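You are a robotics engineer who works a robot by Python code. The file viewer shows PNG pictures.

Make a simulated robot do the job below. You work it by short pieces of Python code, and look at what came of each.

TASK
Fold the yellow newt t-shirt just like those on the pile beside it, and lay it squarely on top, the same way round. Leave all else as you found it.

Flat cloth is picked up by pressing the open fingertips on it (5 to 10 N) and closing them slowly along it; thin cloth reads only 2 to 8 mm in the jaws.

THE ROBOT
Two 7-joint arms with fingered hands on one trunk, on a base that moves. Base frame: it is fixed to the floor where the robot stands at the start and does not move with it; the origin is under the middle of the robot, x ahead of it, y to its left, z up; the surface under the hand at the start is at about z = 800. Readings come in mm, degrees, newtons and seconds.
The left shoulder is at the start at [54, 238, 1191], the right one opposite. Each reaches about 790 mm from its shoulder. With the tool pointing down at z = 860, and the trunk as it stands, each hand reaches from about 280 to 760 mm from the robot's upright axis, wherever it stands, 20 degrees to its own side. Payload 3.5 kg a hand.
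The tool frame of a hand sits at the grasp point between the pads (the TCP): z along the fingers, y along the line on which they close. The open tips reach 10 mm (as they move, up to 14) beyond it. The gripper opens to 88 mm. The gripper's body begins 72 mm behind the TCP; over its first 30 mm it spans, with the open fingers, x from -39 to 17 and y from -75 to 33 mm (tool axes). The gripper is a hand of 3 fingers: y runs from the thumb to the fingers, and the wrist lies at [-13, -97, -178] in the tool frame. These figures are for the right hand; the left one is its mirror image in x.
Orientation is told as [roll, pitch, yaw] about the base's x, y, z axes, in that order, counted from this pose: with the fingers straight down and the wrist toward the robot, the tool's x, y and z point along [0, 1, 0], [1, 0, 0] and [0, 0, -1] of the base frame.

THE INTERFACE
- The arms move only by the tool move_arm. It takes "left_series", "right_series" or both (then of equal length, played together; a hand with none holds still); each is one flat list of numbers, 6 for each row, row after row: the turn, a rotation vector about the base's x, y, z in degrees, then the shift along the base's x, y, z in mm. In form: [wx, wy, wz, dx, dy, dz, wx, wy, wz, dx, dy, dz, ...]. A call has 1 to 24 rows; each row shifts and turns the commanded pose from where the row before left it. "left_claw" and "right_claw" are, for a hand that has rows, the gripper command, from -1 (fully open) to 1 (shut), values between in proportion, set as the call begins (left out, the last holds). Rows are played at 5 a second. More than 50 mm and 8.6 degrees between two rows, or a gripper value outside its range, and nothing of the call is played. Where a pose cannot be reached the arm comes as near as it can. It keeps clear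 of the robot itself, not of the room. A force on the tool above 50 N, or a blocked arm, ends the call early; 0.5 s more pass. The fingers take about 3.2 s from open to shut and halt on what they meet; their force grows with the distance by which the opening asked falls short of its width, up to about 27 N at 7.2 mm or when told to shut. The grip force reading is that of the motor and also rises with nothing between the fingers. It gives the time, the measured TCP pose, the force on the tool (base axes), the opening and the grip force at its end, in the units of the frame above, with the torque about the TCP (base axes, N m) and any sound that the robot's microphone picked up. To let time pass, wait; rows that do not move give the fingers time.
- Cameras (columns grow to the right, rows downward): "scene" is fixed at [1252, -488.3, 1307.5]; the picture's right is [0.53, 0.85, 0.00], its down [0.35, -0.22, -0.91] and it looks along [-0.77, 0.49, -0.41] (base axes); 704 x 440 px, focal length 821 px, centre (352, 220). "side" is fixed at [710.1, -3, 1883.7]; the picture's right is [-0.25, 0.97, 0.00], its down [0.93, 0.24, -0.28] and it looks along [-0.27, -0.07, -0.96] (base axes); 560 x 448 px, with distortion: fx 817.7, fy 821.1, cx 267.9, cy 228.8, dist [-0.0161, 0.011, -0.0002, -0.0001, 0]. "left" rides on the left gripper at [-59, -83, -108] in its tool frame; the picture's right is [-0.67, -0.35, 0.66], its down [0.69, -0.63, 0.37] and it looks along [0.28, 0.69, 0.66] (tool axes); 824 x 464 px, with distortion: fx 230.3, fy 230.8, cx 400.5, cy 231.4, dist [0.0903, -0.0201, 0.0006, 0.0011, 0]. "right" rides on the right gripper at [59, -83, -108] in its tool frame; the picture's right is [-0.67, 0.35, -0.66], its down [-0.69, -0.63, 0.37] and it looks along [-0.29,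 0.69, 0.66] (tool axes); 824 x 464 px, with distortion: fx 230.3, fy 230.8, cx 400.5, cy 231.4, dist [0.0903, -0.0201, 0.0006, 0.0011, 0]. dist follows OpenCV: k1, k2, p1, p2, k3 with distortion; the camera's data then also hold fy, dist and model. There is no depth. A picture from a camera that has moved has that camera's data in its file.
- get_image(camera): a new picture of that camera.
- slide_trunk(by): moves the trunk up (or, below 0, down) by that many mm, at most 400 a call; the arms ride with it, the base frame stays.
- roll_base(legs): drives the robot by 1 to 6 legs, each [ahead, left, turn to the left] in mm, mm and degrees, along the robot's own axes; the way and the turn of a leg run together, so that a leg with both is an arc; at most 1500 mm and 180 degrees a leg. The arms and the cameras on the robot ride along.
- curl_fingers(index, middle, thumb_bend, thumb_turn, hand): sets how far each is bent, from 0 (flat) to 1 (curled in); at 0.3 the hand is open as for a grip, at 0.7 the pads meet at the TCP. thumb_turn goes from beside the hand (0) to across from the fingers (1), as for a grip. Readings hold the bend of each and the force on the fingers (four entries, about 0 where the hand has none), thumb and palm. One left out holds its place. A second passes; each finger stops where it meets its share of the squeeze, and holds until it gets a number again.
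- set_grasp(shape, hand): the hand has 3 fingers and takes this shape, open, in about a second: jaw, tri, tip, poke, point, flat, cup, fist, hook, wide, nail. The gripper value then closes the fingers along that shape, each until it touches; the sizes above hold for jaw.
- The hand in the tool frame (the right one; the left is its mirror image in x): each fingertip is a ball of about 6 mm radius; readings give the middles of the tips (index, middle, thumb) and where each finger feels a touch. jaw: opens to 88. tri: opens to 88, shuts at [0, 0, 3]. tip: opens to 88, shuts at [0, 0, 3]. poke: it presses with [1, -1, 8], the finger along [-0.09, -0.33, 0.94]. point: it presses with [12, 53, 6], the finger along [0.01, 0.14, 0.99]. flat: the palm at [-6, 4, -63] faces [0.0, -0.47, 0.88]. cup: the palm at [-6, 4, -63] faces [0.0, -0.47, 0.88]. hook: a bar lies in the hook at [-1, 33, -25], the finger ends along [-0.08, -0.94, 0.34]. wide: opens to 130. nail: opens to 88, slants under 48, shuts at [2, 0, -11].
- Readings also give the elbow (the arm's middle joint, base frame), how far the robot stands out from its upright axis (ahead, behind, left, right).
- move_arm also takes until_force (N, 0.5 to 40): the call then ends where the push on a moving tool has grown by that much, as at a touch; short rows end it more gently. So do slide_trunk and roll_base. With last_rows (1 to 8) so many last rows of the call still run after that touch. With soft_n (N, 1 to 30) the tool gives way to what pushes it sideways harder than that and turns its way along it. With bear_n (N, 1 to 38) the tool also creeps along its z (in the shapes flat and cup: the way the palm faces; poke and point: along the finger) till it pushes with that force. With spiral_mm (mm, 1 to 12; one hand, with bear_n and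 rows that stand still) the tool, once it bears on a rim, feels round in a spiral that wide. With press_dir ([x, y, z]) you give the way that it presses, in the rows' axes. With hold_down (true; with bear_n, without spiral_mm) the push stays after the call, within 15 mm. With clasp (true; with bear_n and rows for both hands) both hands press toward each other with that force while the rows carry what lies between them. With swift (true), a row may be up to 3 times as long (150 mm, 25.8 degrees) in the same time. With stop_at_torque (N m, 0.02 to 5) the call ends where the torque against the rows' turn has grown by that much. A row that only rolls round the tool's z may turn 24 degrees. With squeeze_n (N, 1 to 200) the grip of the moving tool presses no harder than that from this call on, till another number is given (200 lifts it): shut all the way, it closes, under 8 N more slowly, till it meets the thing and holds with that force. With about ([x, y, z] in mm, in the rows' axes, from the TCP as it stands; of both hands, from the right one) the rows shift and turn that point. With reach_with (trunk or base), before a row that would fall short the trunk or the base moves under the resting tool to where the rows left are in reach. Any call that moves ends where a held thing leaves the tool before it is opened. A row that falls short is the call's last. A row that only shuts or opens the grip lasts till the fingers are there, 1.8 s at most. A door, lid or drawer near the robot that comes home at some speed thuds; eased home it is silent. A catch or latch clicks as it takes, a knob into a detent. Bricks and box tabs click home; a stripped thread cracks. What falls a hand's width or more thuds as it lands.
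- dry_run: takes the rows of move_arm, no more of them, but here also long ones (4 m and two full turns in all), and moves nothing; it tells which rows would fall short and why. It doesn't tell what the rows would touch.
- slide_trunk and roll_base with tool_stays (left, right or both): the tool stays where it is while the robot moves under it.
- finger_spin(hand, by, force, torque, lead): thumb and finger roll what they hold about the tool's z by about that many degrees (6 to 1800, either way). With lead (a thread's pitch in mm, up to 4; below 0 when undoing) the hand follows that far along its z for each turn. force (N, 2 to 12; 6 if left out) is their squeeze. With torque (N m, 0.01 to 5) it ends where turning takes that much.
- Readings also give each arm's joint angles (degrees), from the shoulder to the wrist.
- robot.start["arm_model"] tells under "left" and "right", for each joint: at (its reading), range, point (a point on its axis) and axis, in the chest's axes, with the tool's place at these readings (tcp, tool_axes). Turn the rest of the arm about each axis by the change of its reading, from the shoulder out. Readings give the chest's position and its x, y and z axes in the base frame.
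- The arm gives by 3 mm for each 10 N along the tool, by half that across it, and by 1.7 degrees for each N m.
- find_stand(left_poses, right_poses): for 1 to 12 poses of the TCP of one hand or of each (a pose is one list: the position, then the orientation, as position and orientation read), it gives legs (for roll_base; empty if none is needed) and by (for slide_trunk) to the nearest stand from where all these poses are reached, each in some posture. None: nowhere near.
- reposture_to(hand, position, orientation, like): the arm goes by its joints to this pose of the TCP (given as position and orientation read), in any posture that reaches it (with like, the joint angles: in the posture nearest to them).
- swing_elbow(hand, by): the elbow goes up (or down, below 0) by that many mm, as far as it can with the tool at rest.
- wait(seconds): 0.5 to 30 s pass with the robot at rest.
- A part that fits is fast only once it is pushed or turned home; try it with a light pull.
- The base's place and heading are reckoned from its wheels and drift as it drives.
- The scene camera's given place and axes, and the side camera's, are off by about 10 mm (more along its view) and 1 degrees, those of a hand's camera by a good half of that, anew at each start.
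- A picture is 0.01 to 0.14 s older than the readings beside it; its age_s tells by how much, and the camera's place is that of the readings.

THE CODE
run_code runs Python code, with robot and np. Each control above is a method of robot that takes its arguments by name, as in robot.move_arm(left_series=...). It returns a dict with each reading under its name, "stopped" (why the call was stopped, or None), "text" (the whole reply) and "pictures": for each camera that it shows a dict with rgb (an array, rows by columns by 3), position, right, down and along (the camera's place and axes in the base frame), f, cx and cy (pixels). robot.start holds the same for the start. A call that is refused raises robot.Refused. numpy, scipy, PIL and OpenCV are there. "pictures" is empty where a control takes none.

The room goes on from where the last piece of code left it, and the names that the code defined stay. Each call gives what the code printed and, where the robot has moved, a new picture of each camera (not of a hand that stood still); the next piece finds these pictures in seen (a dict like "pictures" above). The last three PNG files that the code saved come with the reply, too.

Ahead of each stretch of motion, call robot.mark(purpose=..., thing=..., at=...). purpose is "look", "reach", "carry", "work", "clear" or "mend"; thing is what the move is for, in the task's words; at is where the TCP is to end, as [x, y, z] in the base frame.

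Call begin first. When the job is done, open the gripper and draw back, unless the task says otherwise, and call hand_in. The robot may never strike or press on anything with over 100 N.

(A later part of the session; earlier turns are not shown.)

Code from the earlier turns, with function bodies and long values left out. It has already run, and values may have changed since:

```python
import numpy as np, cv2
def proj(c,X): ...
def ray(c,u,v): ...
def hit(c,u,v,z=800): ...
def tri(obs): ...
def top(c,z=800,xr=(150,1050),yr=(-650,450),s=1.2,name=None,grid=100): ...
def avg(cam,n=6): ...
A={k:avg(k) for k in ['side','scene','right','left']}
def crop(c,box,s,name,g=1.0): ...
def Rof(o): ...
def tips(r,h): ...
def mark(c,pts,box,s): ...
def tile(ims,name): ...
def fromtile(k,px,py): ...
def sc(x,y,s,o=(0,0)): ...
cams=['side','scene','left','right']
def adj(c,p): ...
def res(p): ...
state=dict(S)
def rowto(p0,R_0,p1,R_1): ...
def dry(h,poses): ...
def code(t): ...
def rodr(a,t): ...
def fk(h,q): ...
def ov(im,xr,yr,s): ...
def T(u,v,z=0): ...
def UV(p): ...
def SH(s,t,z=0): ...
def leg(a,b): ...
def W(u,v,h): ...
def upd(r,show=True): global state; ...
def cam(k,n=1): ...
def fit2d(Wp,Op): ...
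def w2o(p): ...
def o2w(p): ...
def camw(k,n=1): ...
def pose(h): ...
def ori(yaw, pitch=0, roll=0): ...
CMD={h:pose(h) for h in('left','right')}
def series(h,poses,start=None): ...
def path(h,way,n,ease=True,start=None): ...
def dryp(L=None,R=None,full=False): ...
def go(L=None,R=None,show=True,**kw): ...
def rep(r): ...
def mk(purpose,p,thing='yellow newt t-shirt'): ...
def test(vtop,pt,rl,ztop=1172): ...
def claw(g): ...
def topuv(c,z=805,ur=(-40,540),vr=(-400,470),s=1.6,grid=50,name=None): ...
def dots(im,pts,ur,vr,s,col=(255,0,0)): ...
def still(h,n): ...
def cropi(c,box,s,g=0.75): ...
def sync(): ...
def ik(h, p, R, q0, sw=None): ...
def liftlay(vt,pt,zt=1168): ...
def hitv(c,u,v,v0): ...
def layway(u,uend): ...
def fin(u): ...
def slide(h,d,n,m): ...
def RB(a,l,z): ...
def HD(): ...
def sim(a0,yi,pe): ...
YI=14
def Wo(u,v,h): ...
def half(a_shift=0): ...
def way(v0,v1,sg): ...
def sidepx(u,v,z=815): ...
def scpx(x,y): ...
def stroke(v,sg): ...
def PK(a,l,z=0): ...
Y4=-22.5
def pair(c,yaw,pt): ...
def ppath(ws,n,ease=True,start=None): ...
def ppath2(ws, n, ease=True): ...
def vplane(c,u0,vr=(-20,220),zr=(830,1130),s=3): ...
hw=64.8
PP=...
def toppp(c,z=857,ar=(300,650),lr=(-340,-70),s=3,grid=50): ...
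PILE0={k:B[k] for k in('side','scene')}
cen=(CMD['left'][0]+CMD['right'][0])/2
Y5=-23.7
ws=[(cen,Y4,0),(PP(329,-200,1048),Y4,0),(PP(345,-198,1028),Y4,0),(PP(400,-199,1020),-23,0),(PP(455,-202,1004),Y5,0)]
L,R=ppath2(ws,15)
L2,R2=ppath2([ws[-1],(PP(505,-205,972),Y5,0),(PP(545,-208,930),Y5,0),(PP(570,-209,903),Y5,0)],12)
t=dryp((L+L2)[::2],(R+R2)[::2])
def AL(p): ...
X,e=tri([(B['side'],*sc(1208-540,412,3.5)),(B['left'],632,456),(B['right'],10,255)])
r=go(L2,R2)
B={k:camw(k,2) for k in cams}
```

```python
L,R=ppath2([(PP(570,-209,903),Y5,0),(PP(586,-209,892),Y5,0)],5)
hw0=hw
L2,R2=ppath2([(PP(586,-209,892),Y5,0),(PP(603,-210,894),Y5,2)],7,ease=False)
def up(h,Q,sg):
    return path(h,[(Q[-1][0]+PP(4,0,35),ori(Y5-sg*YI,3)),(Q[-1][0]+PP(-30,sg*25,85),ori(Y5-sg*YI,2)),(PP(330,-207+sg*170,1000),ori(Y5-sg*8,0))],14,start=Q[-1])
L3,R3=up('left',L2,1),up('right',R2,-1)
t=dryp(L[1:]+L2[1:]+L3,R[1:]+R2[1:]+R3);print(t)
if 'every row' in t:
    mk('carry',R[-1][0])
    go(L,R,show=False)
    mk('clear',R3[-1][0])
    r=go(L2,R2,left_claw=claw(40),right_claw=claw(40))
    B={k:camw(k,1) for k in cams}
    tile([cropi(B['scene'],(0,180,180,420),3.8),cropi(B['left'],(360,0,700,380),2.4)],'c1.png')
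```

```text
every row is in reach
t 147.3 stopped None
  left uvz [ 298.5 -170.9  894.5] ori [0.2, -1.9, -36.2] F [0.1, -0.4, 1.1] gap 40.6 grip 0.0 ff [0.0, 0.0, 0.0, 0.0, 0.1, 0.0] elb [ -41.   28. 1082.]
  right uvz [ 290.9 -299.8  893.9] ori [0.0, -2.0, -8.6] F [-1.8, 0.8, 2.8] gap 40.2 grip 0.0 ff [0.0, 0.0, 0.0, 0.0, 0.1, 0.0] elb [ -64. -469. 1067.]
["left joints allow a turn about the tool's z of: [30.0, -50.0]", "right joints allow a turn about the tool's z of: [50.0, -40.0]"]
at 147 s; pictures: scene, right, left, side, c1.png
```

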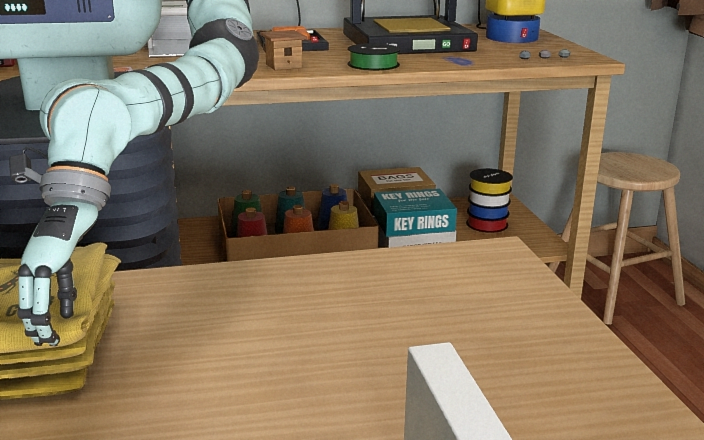

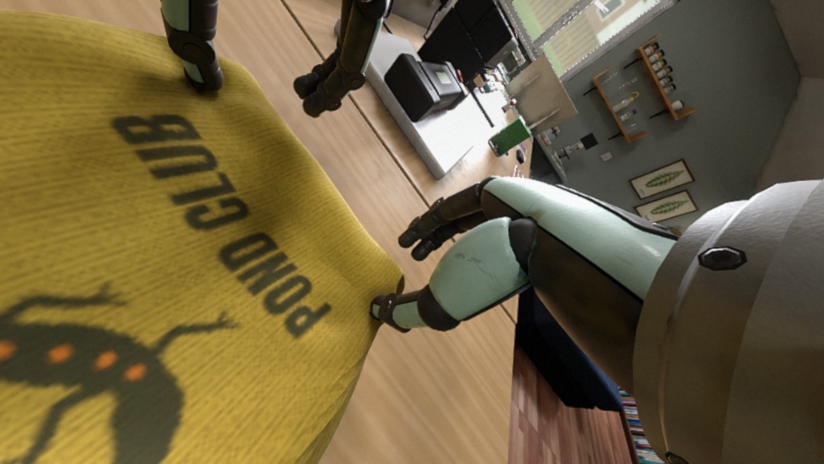

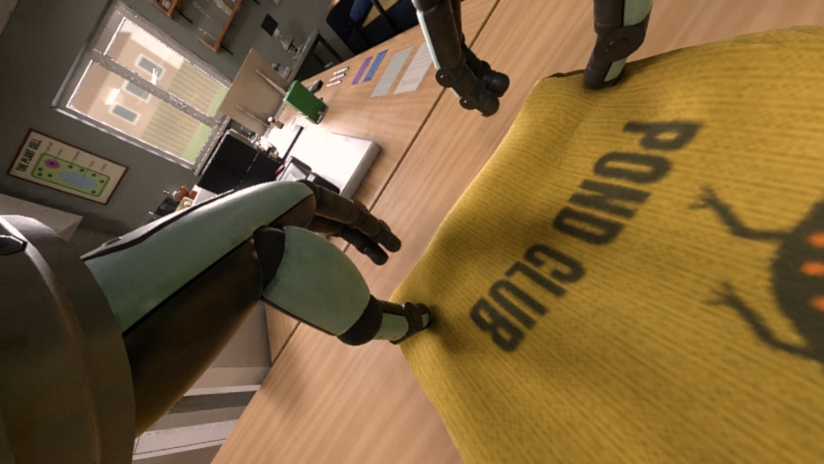

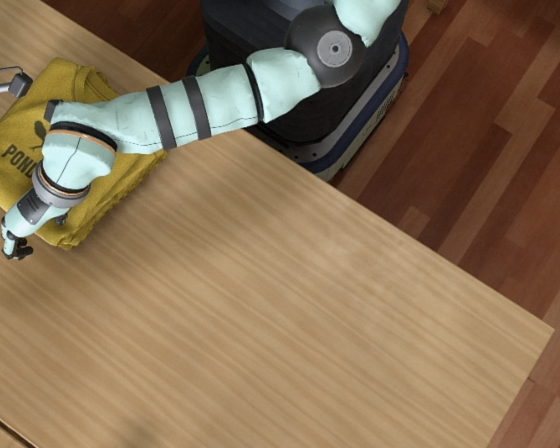

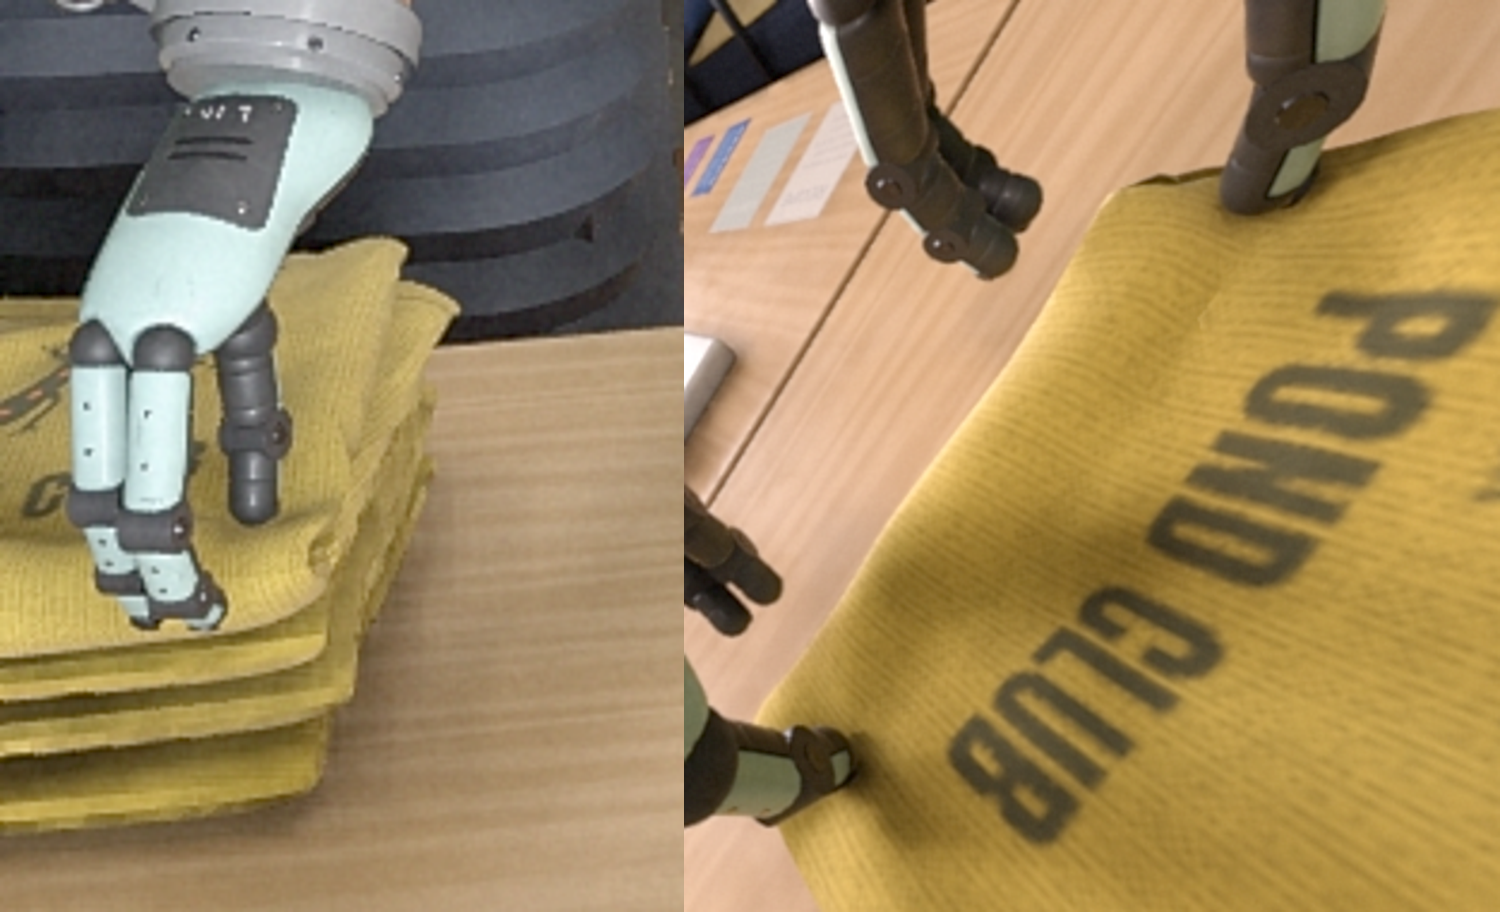

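```python
go(L3[:4],R3[:4],show=False)
r=go(L3[4:],R3[4:],left_claw=-1,right_claw=-1)
B={k:camw(k,4) for k in cams}
tile([cropi(B['scene'],(0,210,160,420),4.5),cropi(B['side'],(0,30,200,270),4)],'c1.png')
tile([toppp(PILE0['side'],z=857,s=2.6),toppp(B['side'],z=880,s=2.6)],'c2.png')
tile([toppp(B['left'],z=880,s=2.6),toppp(B['right'],z=880,s=2.6)],'c3.png')
```

```text
t 152.0 stopped None
  left uvz [  27.6  -51.7 1000.9] ori [0.0, -0.2, -30.6] F [-0.9, -0.8, 1.0] gap 83.1 grip 0.0 ff [0.0, 0.0, 0.0, 0.1, 0.0, 0.1] elb [-139.  246. 1097.]
  right uvz [  14.1 -391.3 1000. ] ori [0.1, -0.1, -14.3] F [-1.0, -0.2, 1.8] gap 82.7 grip 0.1 ff [0.0, 0.0, 0.0, 0.0, 0.1, 0.0] elb [-168. -658. 1055.]
["left joints allow a turn about the tool's z of: [140.0, -40.0]", "right joints allow a turn about the tool's z of: [30.0, -140.0]"]
at 152 s; pictures: scene, right, left, side, c1.png, c2.png, c3.png
```

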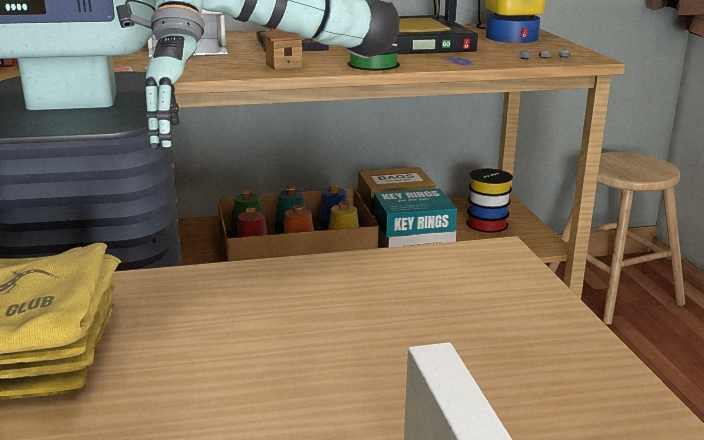

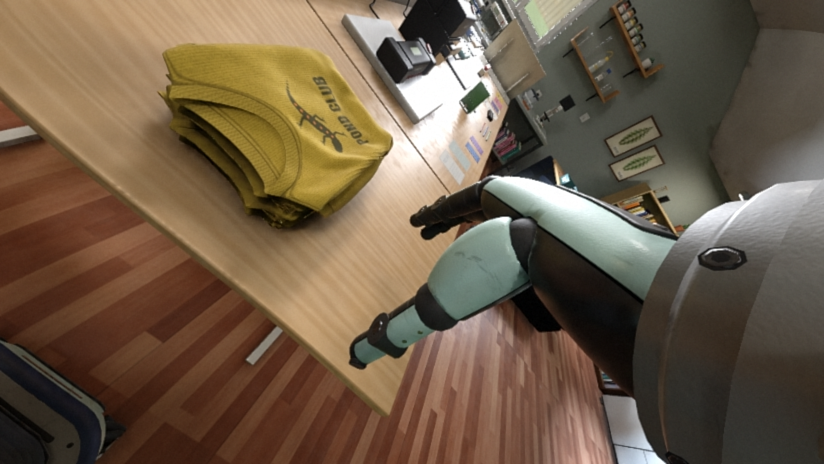

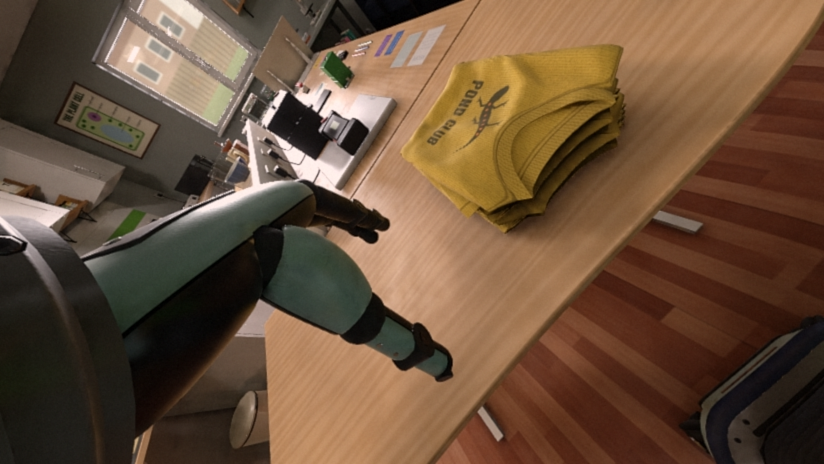

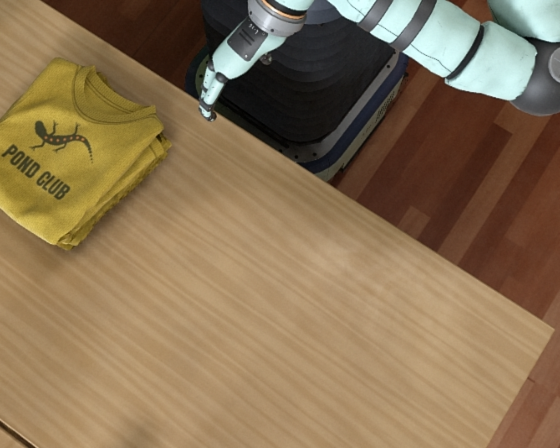

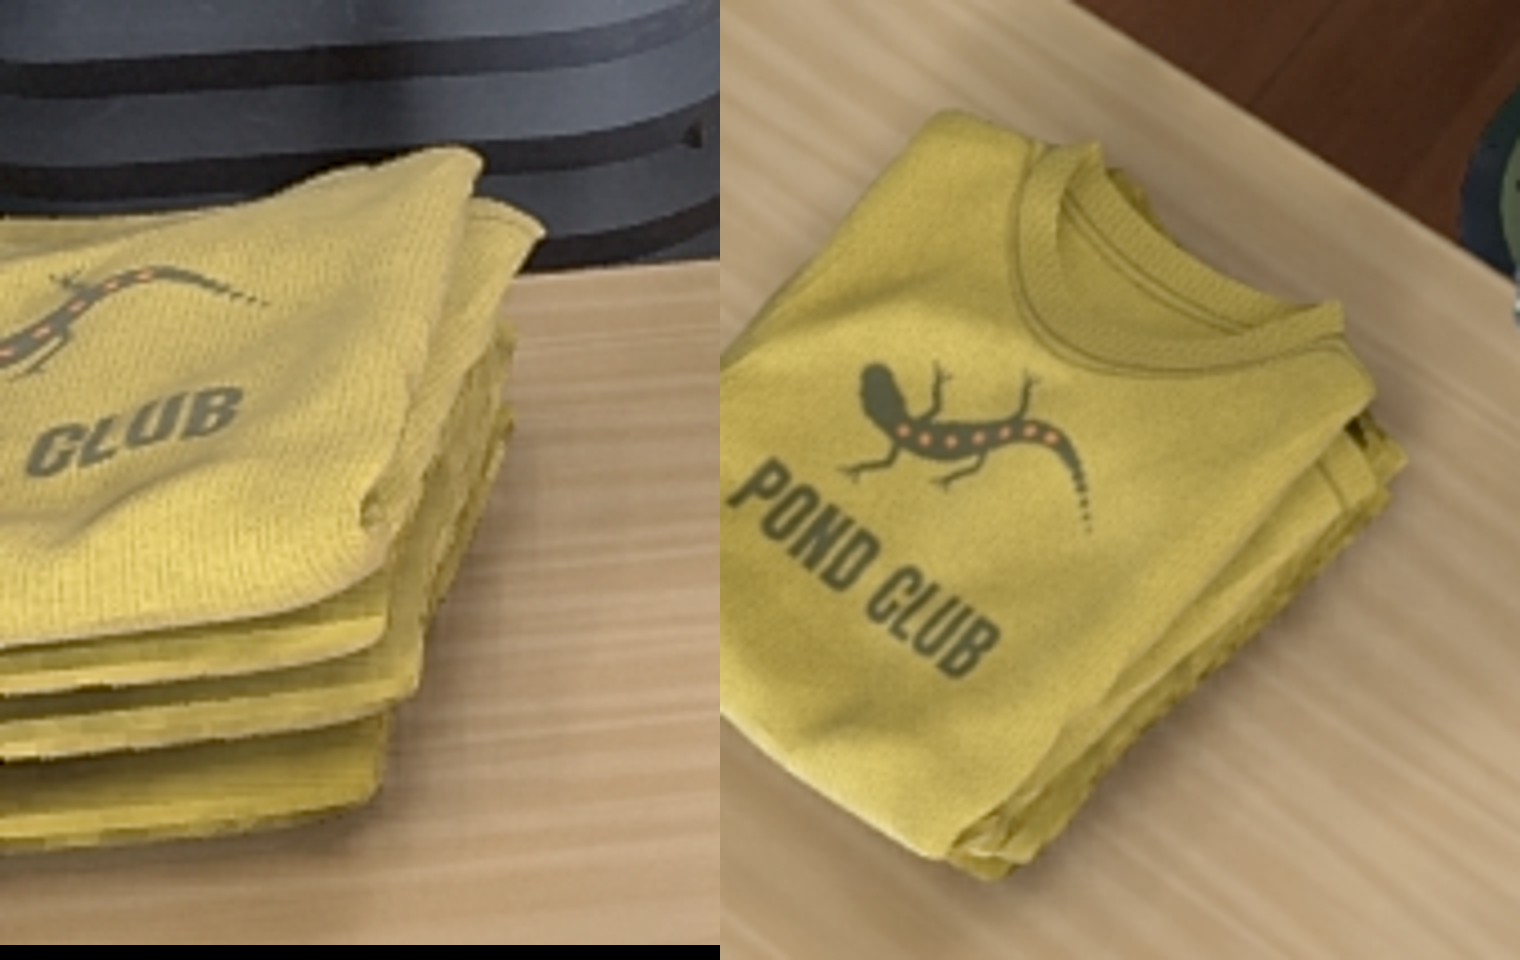

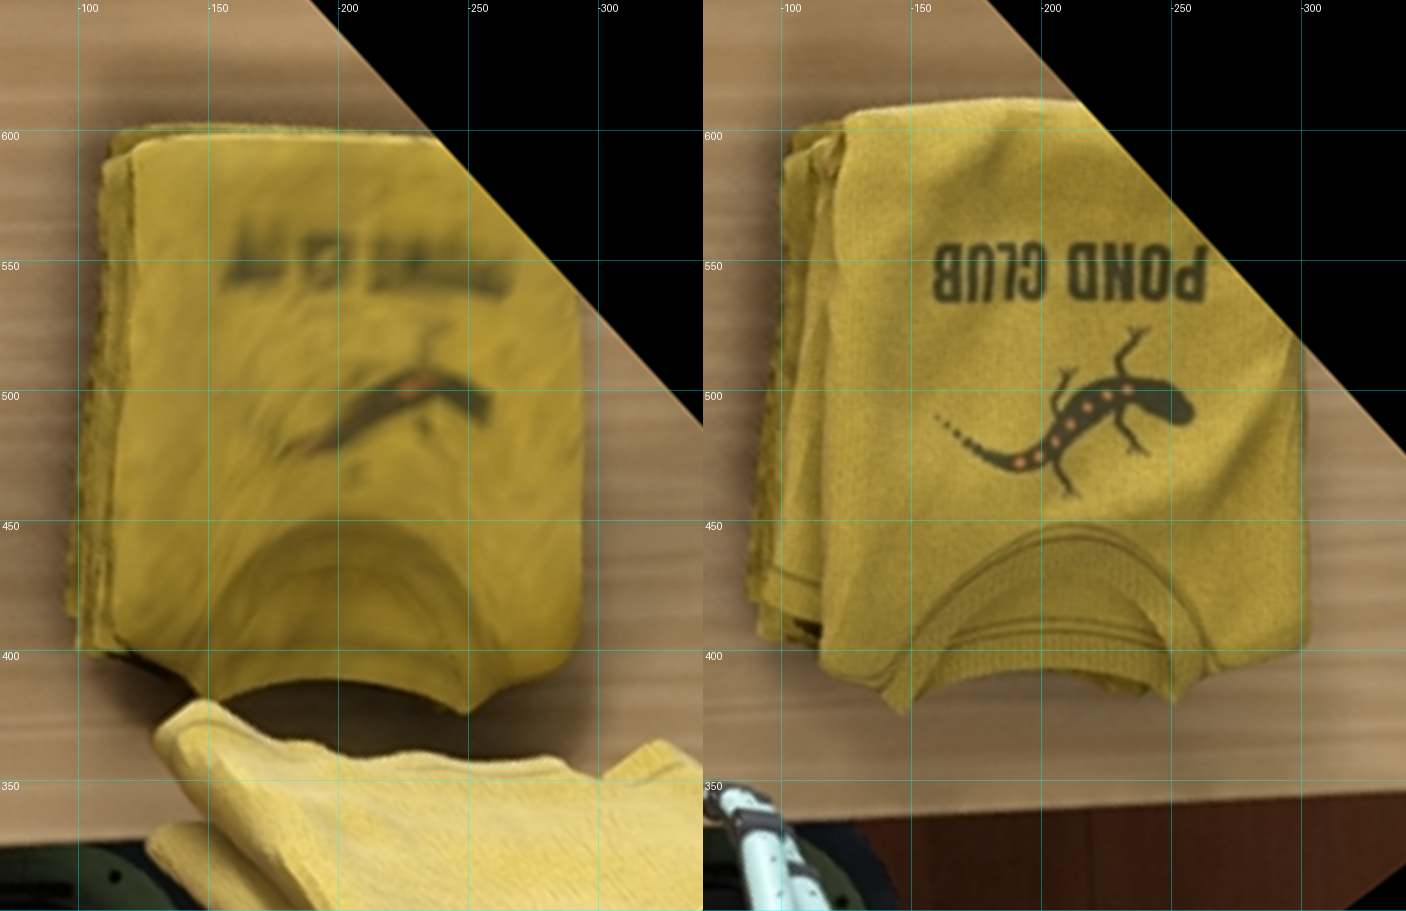

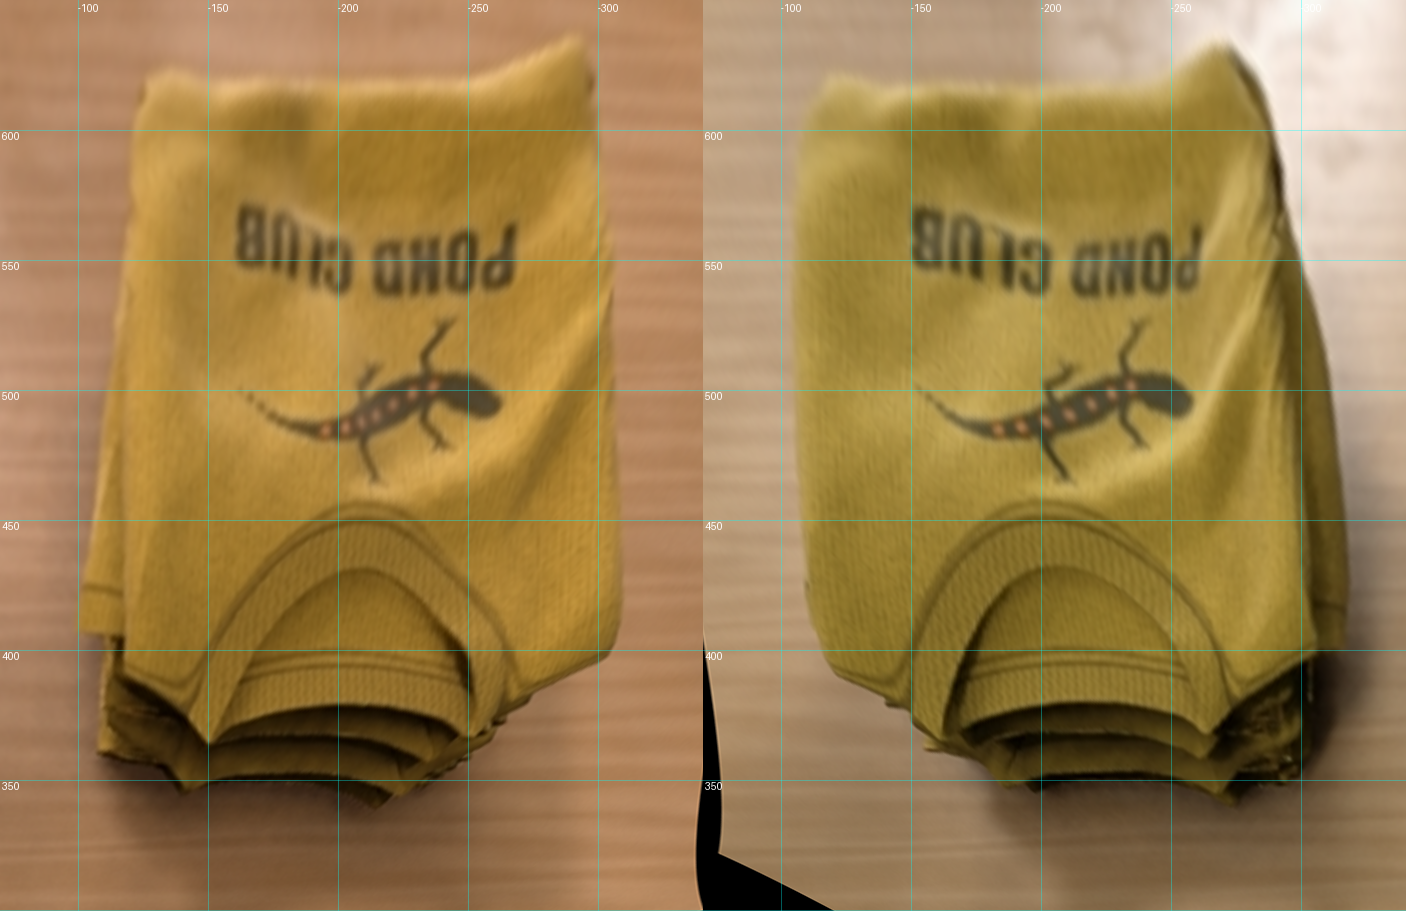

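```python
tile([cropi(B['left'],(390,30,640,245),3.6,0.65),cropi(B['right'],(150,30,400,245),3.6,0.65)],'c1.png')
def S4(x,y): return sc(x-720,y,4,(0,30))
def SC(x,y): return sc(x,y,4.5,(0,210))
for n,a,b in[('B corner',S4(1003,645),SC(243,388)),('d7',S4(1052,438),SC(146,275)),('hemL',S4(1372,470),SC(547,232)),('shL',S4(1376,388),SC(470,150)),('foldL',S4(945,852),SC(362,560))]:
    X,e=tri([(B['side'],*a),(B['scene'],*b)]);print(n,AL(X),np.round(e,1))
for z in(850,860,870):print(z,'right hem corner',AL(hit(B['right'],329,214,z)))
d=np.abs(B['scene']['rgb'].astype(int)-A['scene']['rgb'].astype(int))[365:402,0:95];print('lower pile change',d.mean())
```

```text
B corner [ 538.4 -153.4  889.7] [1.2 1.2]
d7 [ 473.9 -187.2  889.6] [0.1 0.1]
hemL [ 413.  -100.6  865.9] [2.6 2.6]
shL [ 392.2 -117.2  880.7] [1.4 1.4]
foldL [ 602.  -122.9  879.5] [1.8 1.8]
850 right hem corner [ 431.5 -313.8  850. ]
860 right hem corner [ 423.8 -314.5  860. ]
870 right hem corner [ 416.2 -315.2  870. ]
lower pile change 1.8688477951635847
at 152 s; pictures: c1.png
```

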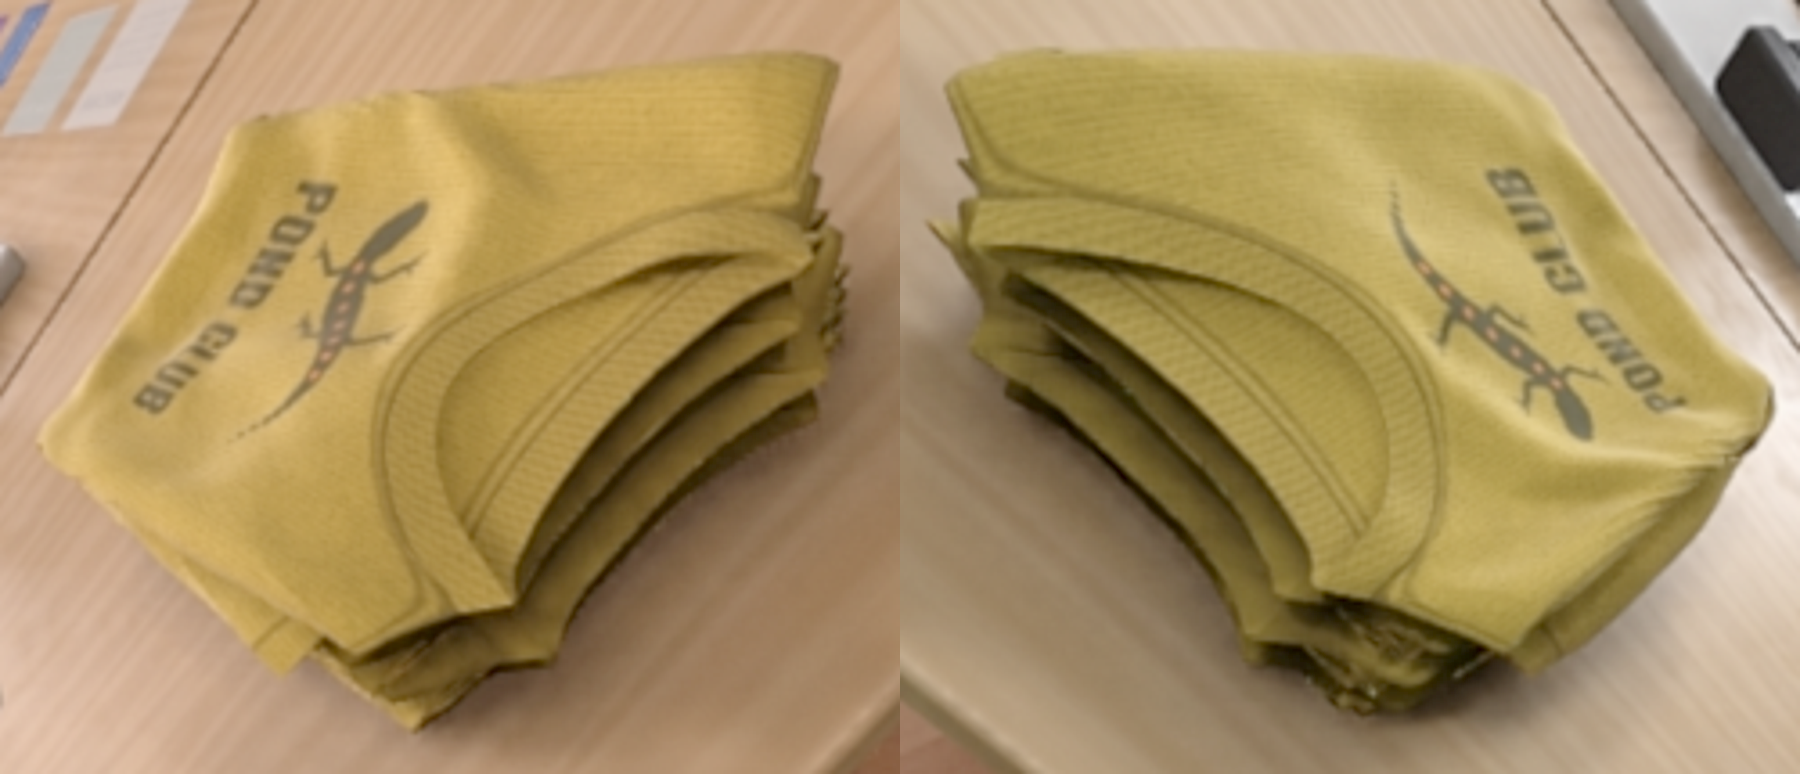

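```python
sync()
oL,oR=ori(Y4,0,-20),ori(Y4-5,0,20)
mk('mend',PP(455,-335,854))
L=path('left',[(PP(440,-62,905),oL),(PP(455,-78,863),oL)],11);R=path('right',[(PP(440,-352,900),oR),(PP(455,-336,854),oR)],11)
t=dryp(L,R);print(t)
if 'every row' in t:
    r=go(L,R,left_claw=claw(45),right_claw=claw(45))
    print([AL(o2w(p)) for p in np.r_[tips(state,'left'),tips(state,'right')]])
    B={k:camw(k,2) for k in cams}
    def pd(im,h,ar,lr,s): return dots(im,[AL(o2w(p)) for p in tips(state,h)],ar,lr,s)
    a1,l1=(370,560),(-170,-50);a2,l2=(370,560),(-360,-240)
    tile([pd(toppp(B['left'],z=863,ar=a1,lr=l1,s=4.5,grid=25),'left',a1,l1,4.5),pd(toppp(B['right'],z=860,ar=a2,lr=l2,s=4.5,grid=25),'right',a2,l2,4.5)],'c1.png')
```

```text
every row is in reach
t 155.4 stopped None
  left uvz [152.9 -95.6 862.4] ori [-19.9, 0.3, -21.3] F [-1.3, -0.2, 1.1] gap 44.5 grip 0.1 ff [0.0, 0.1, 0.1, 0.0, 0.1, 0.0] elb [-150.  177.  995.]
  right uvz [ 143.4 -353.5  854.7] ori [20.1, 0.2, -26.4] F [-1.8, 0.0, 2.1] gap 44.5 grip 0.0 ff [0.1, 0.0, 0.0, 0.0, 0.1, 0.0] elb [-192. -580.  963.]
["left joints allow a turn about the tool's z of: [140.0, -100.0]", "right joints allow a turn about the tool's z of: [100.0, -150.0]"]
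[array([483.5, -84.9, 860.1]), array([483.2, -71.6, 856.2]), array([426.5, -79.5, 859.2]), array([ 483.5, -332.8,  851.8]), array([ 482.3, -345.8,  848.2]), array([ 426.5, -332.8,  851.3])]
at 155 s; pictures: scene, right, left, side, c1.png
```

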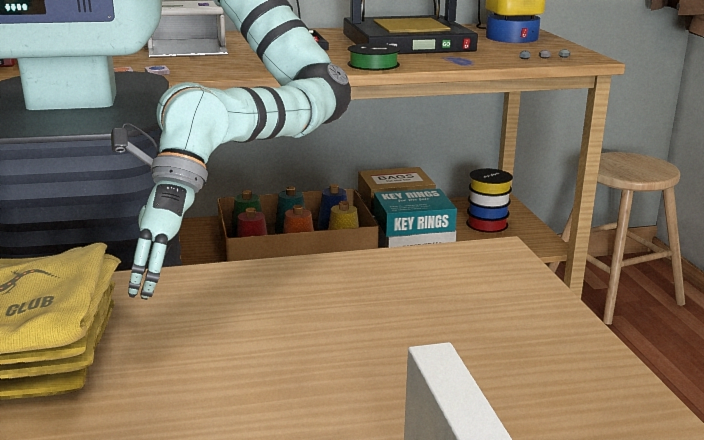

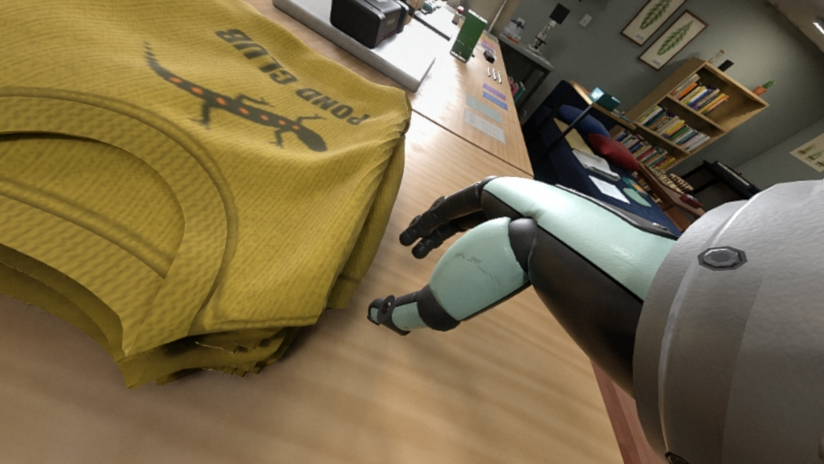

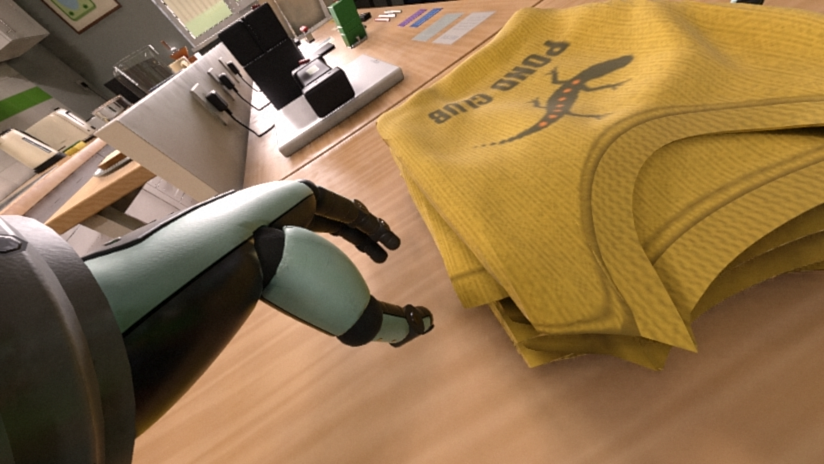

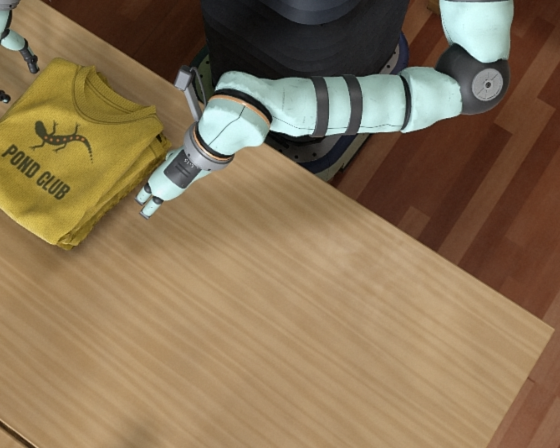

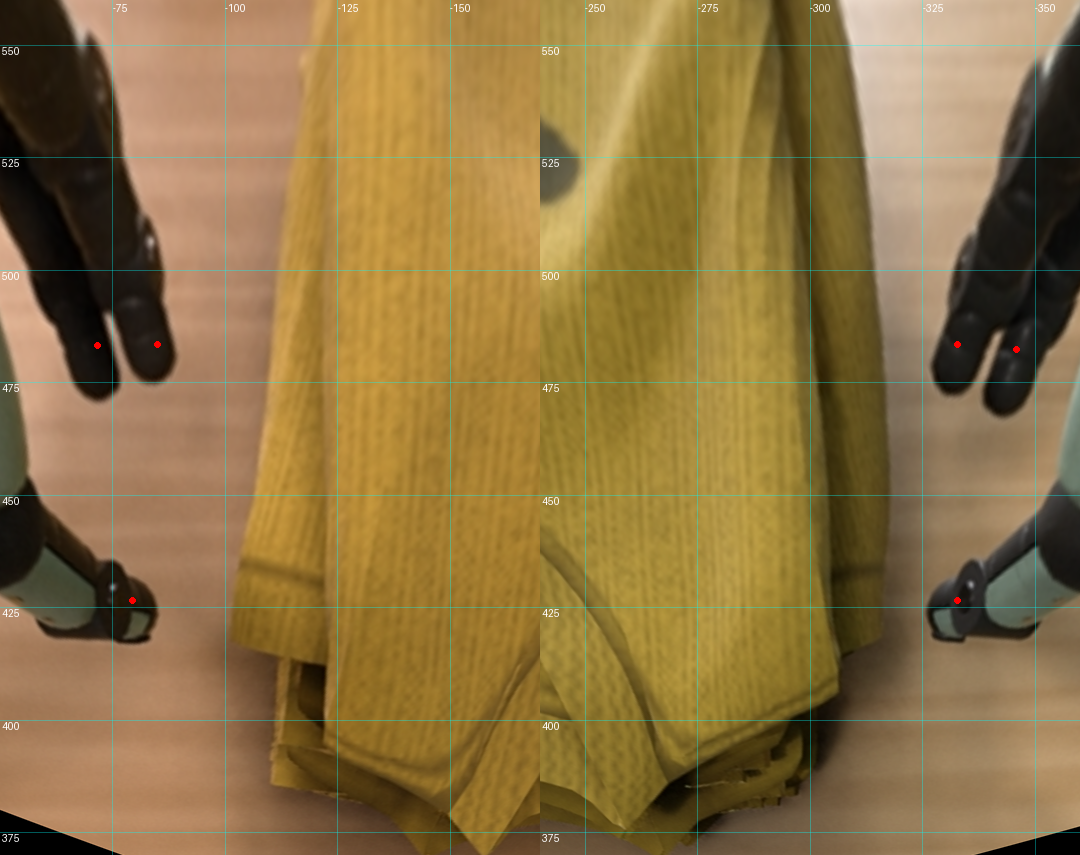

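```python
B={k:camw(k,2) for k in ('scene','side','left','right')}
from PIL import Image
Image.fromarray(B['scene']['rgb'].astype(np.uint8)).resize((1408,880),Image.LANCZOS).save('a_scene.png')
Image.fromarray(B['side']['rgb'].astype(np.uint8)).resize((1120,896),Image.LANCZOS).save('a_side.png')
Image.fromarray(np.vstack([B['left']['rgb'],B['right']['rgb']]).astype(np.uint8)).resize((1236,1392),Image.LANCZOS).save('a_hands.png')
print({k:(AL(v[0]) if isinstance(v,(tuple,list)) else v) for k,v in CMD.items()})
```

```text
{'left': array([455., -78., 863.]), 'right': array([ 455., -336.,  854.])}
at 155 s; pictures: a_scene.png, a_side.png, a_hands.png
```

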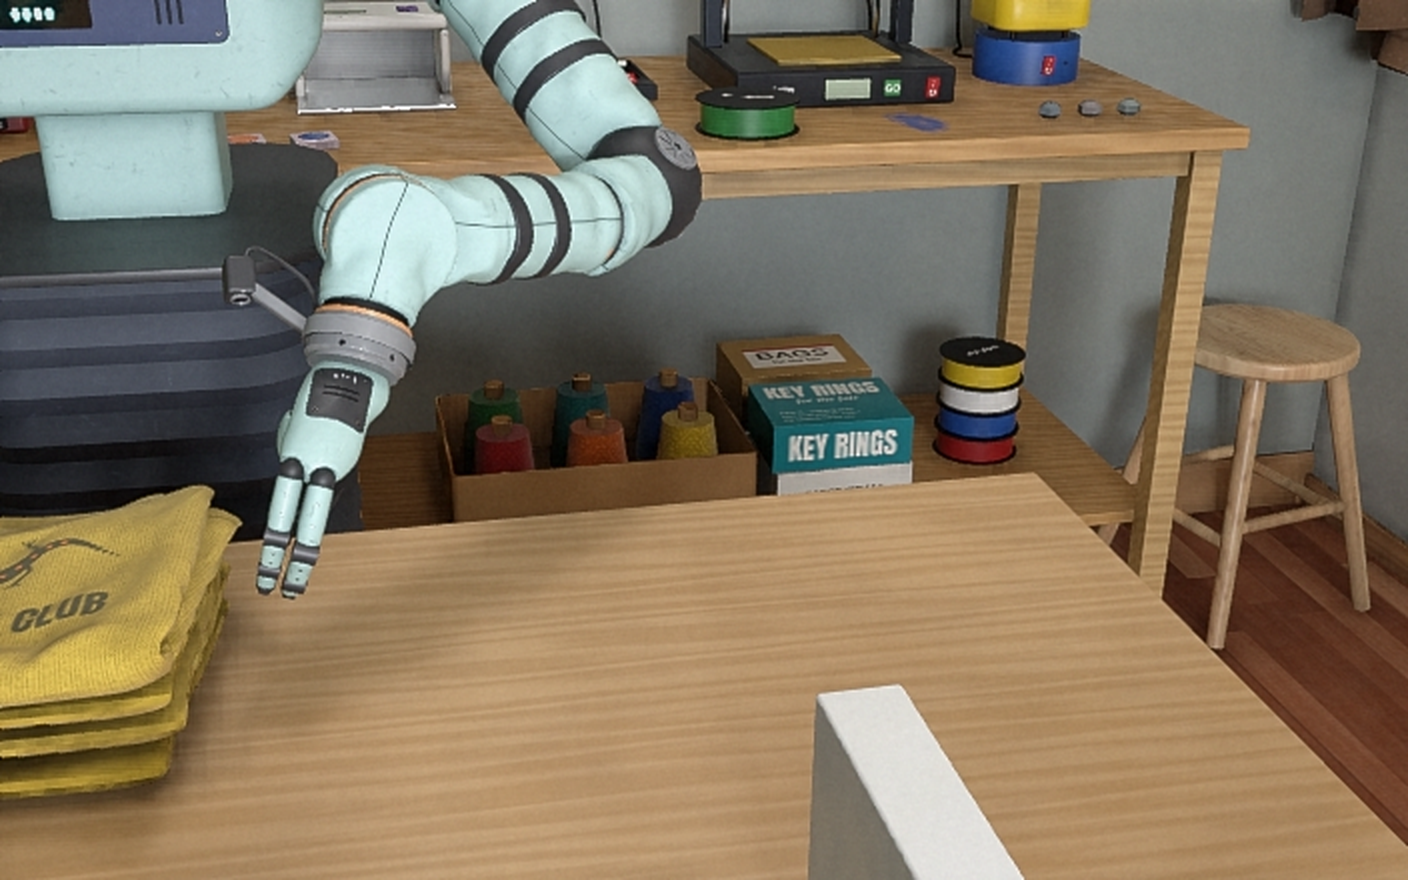

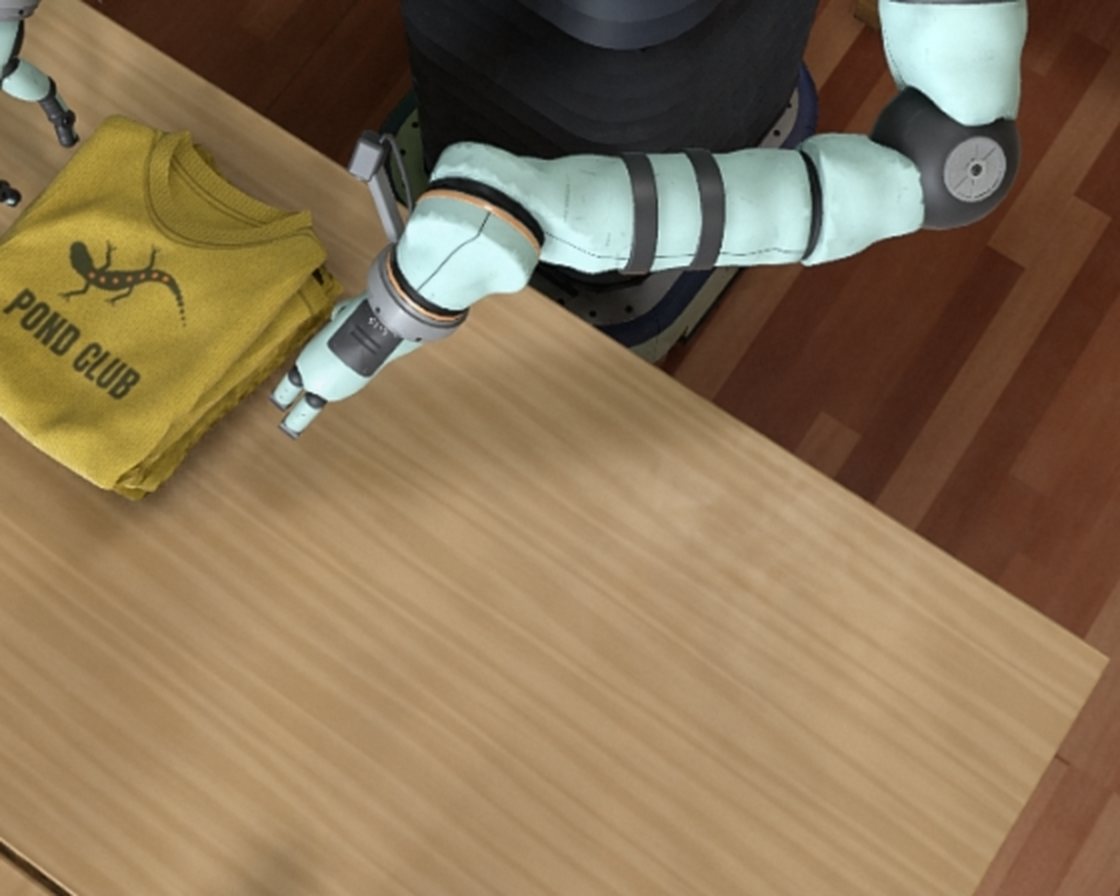

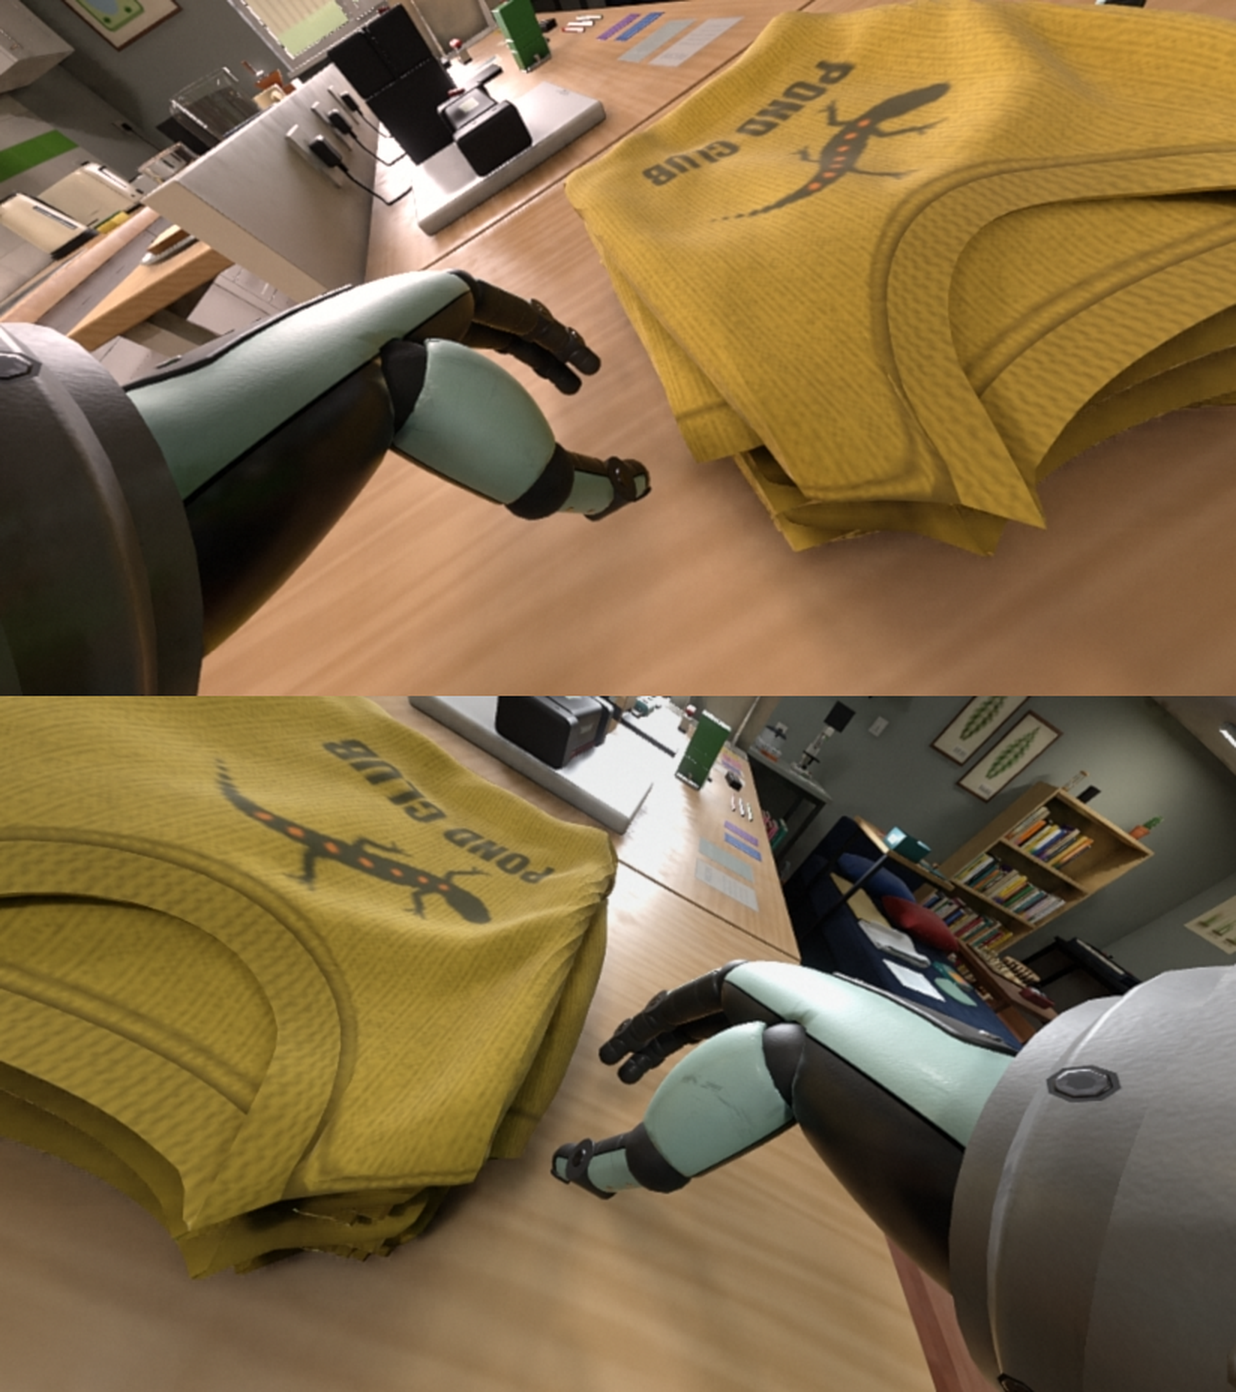

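```python
oL=ori(Y4,0,-20); oR=ori(Y4-5,0,20)
mk('mend',PP(455,-308,868))
L=path('left',[(PP(455,-92,863),oL),(PP(455,-102,869),oL)],10)
R=path('right',[(PP(455,-322,856),oR),(PP(455,-308,868),oR)],10)
r=go(L,R)
B2={k:camw(k,2) for k in ('scene','side','left','right')}
tile([cropi(B['side'],(0,30,220,280),3.5),cropi(B2['side'],(0,30,220,280),3.5)],'a_side.png')
tile([cropi(B['scene'],(0,200,200,420),3.5),cropi(B2['scene'],(0,200,200,420),3.5)],'a_scene.png')
Image.fromarray(np.vstack([B2['left']['rgb'],B2['right']['rgb']]).astype(np.uint8)).resize((1236,1392),Image.LANCZOS).save('a_hands.png')
```

```text
t 157.8 stopped None
  left uvz [ 152.6 -119.3  869. ] ori [-19.8, 0.3, -21.3] F [0.3, 0.3, -0.5] gap 44.5 grip 0.1 ff [0.1, 0.1, 0.0, 0.1, 0.0, 0.0] elb [-140.  161.  993.]
  right uvz [ 144.7 -326.4  868.8] ori [20.1, 0.1, -26.4] F [-4.2, 0.0, 2.2] gap 44.5 grip 0.0 ff [0.1, 0.0, 0.0, 0.0, 0.1, 0.1] elb [-179. -562.  962.]
["left joints allow a turn about the tool's z of: [140.0, -90.0]", "right joints allow a turn about the tool's z of: [80.0, -160.0]"]
at 158 s; pictures: scene, right, left, side, a_side.png, a_scene.png, a_hands.png
```

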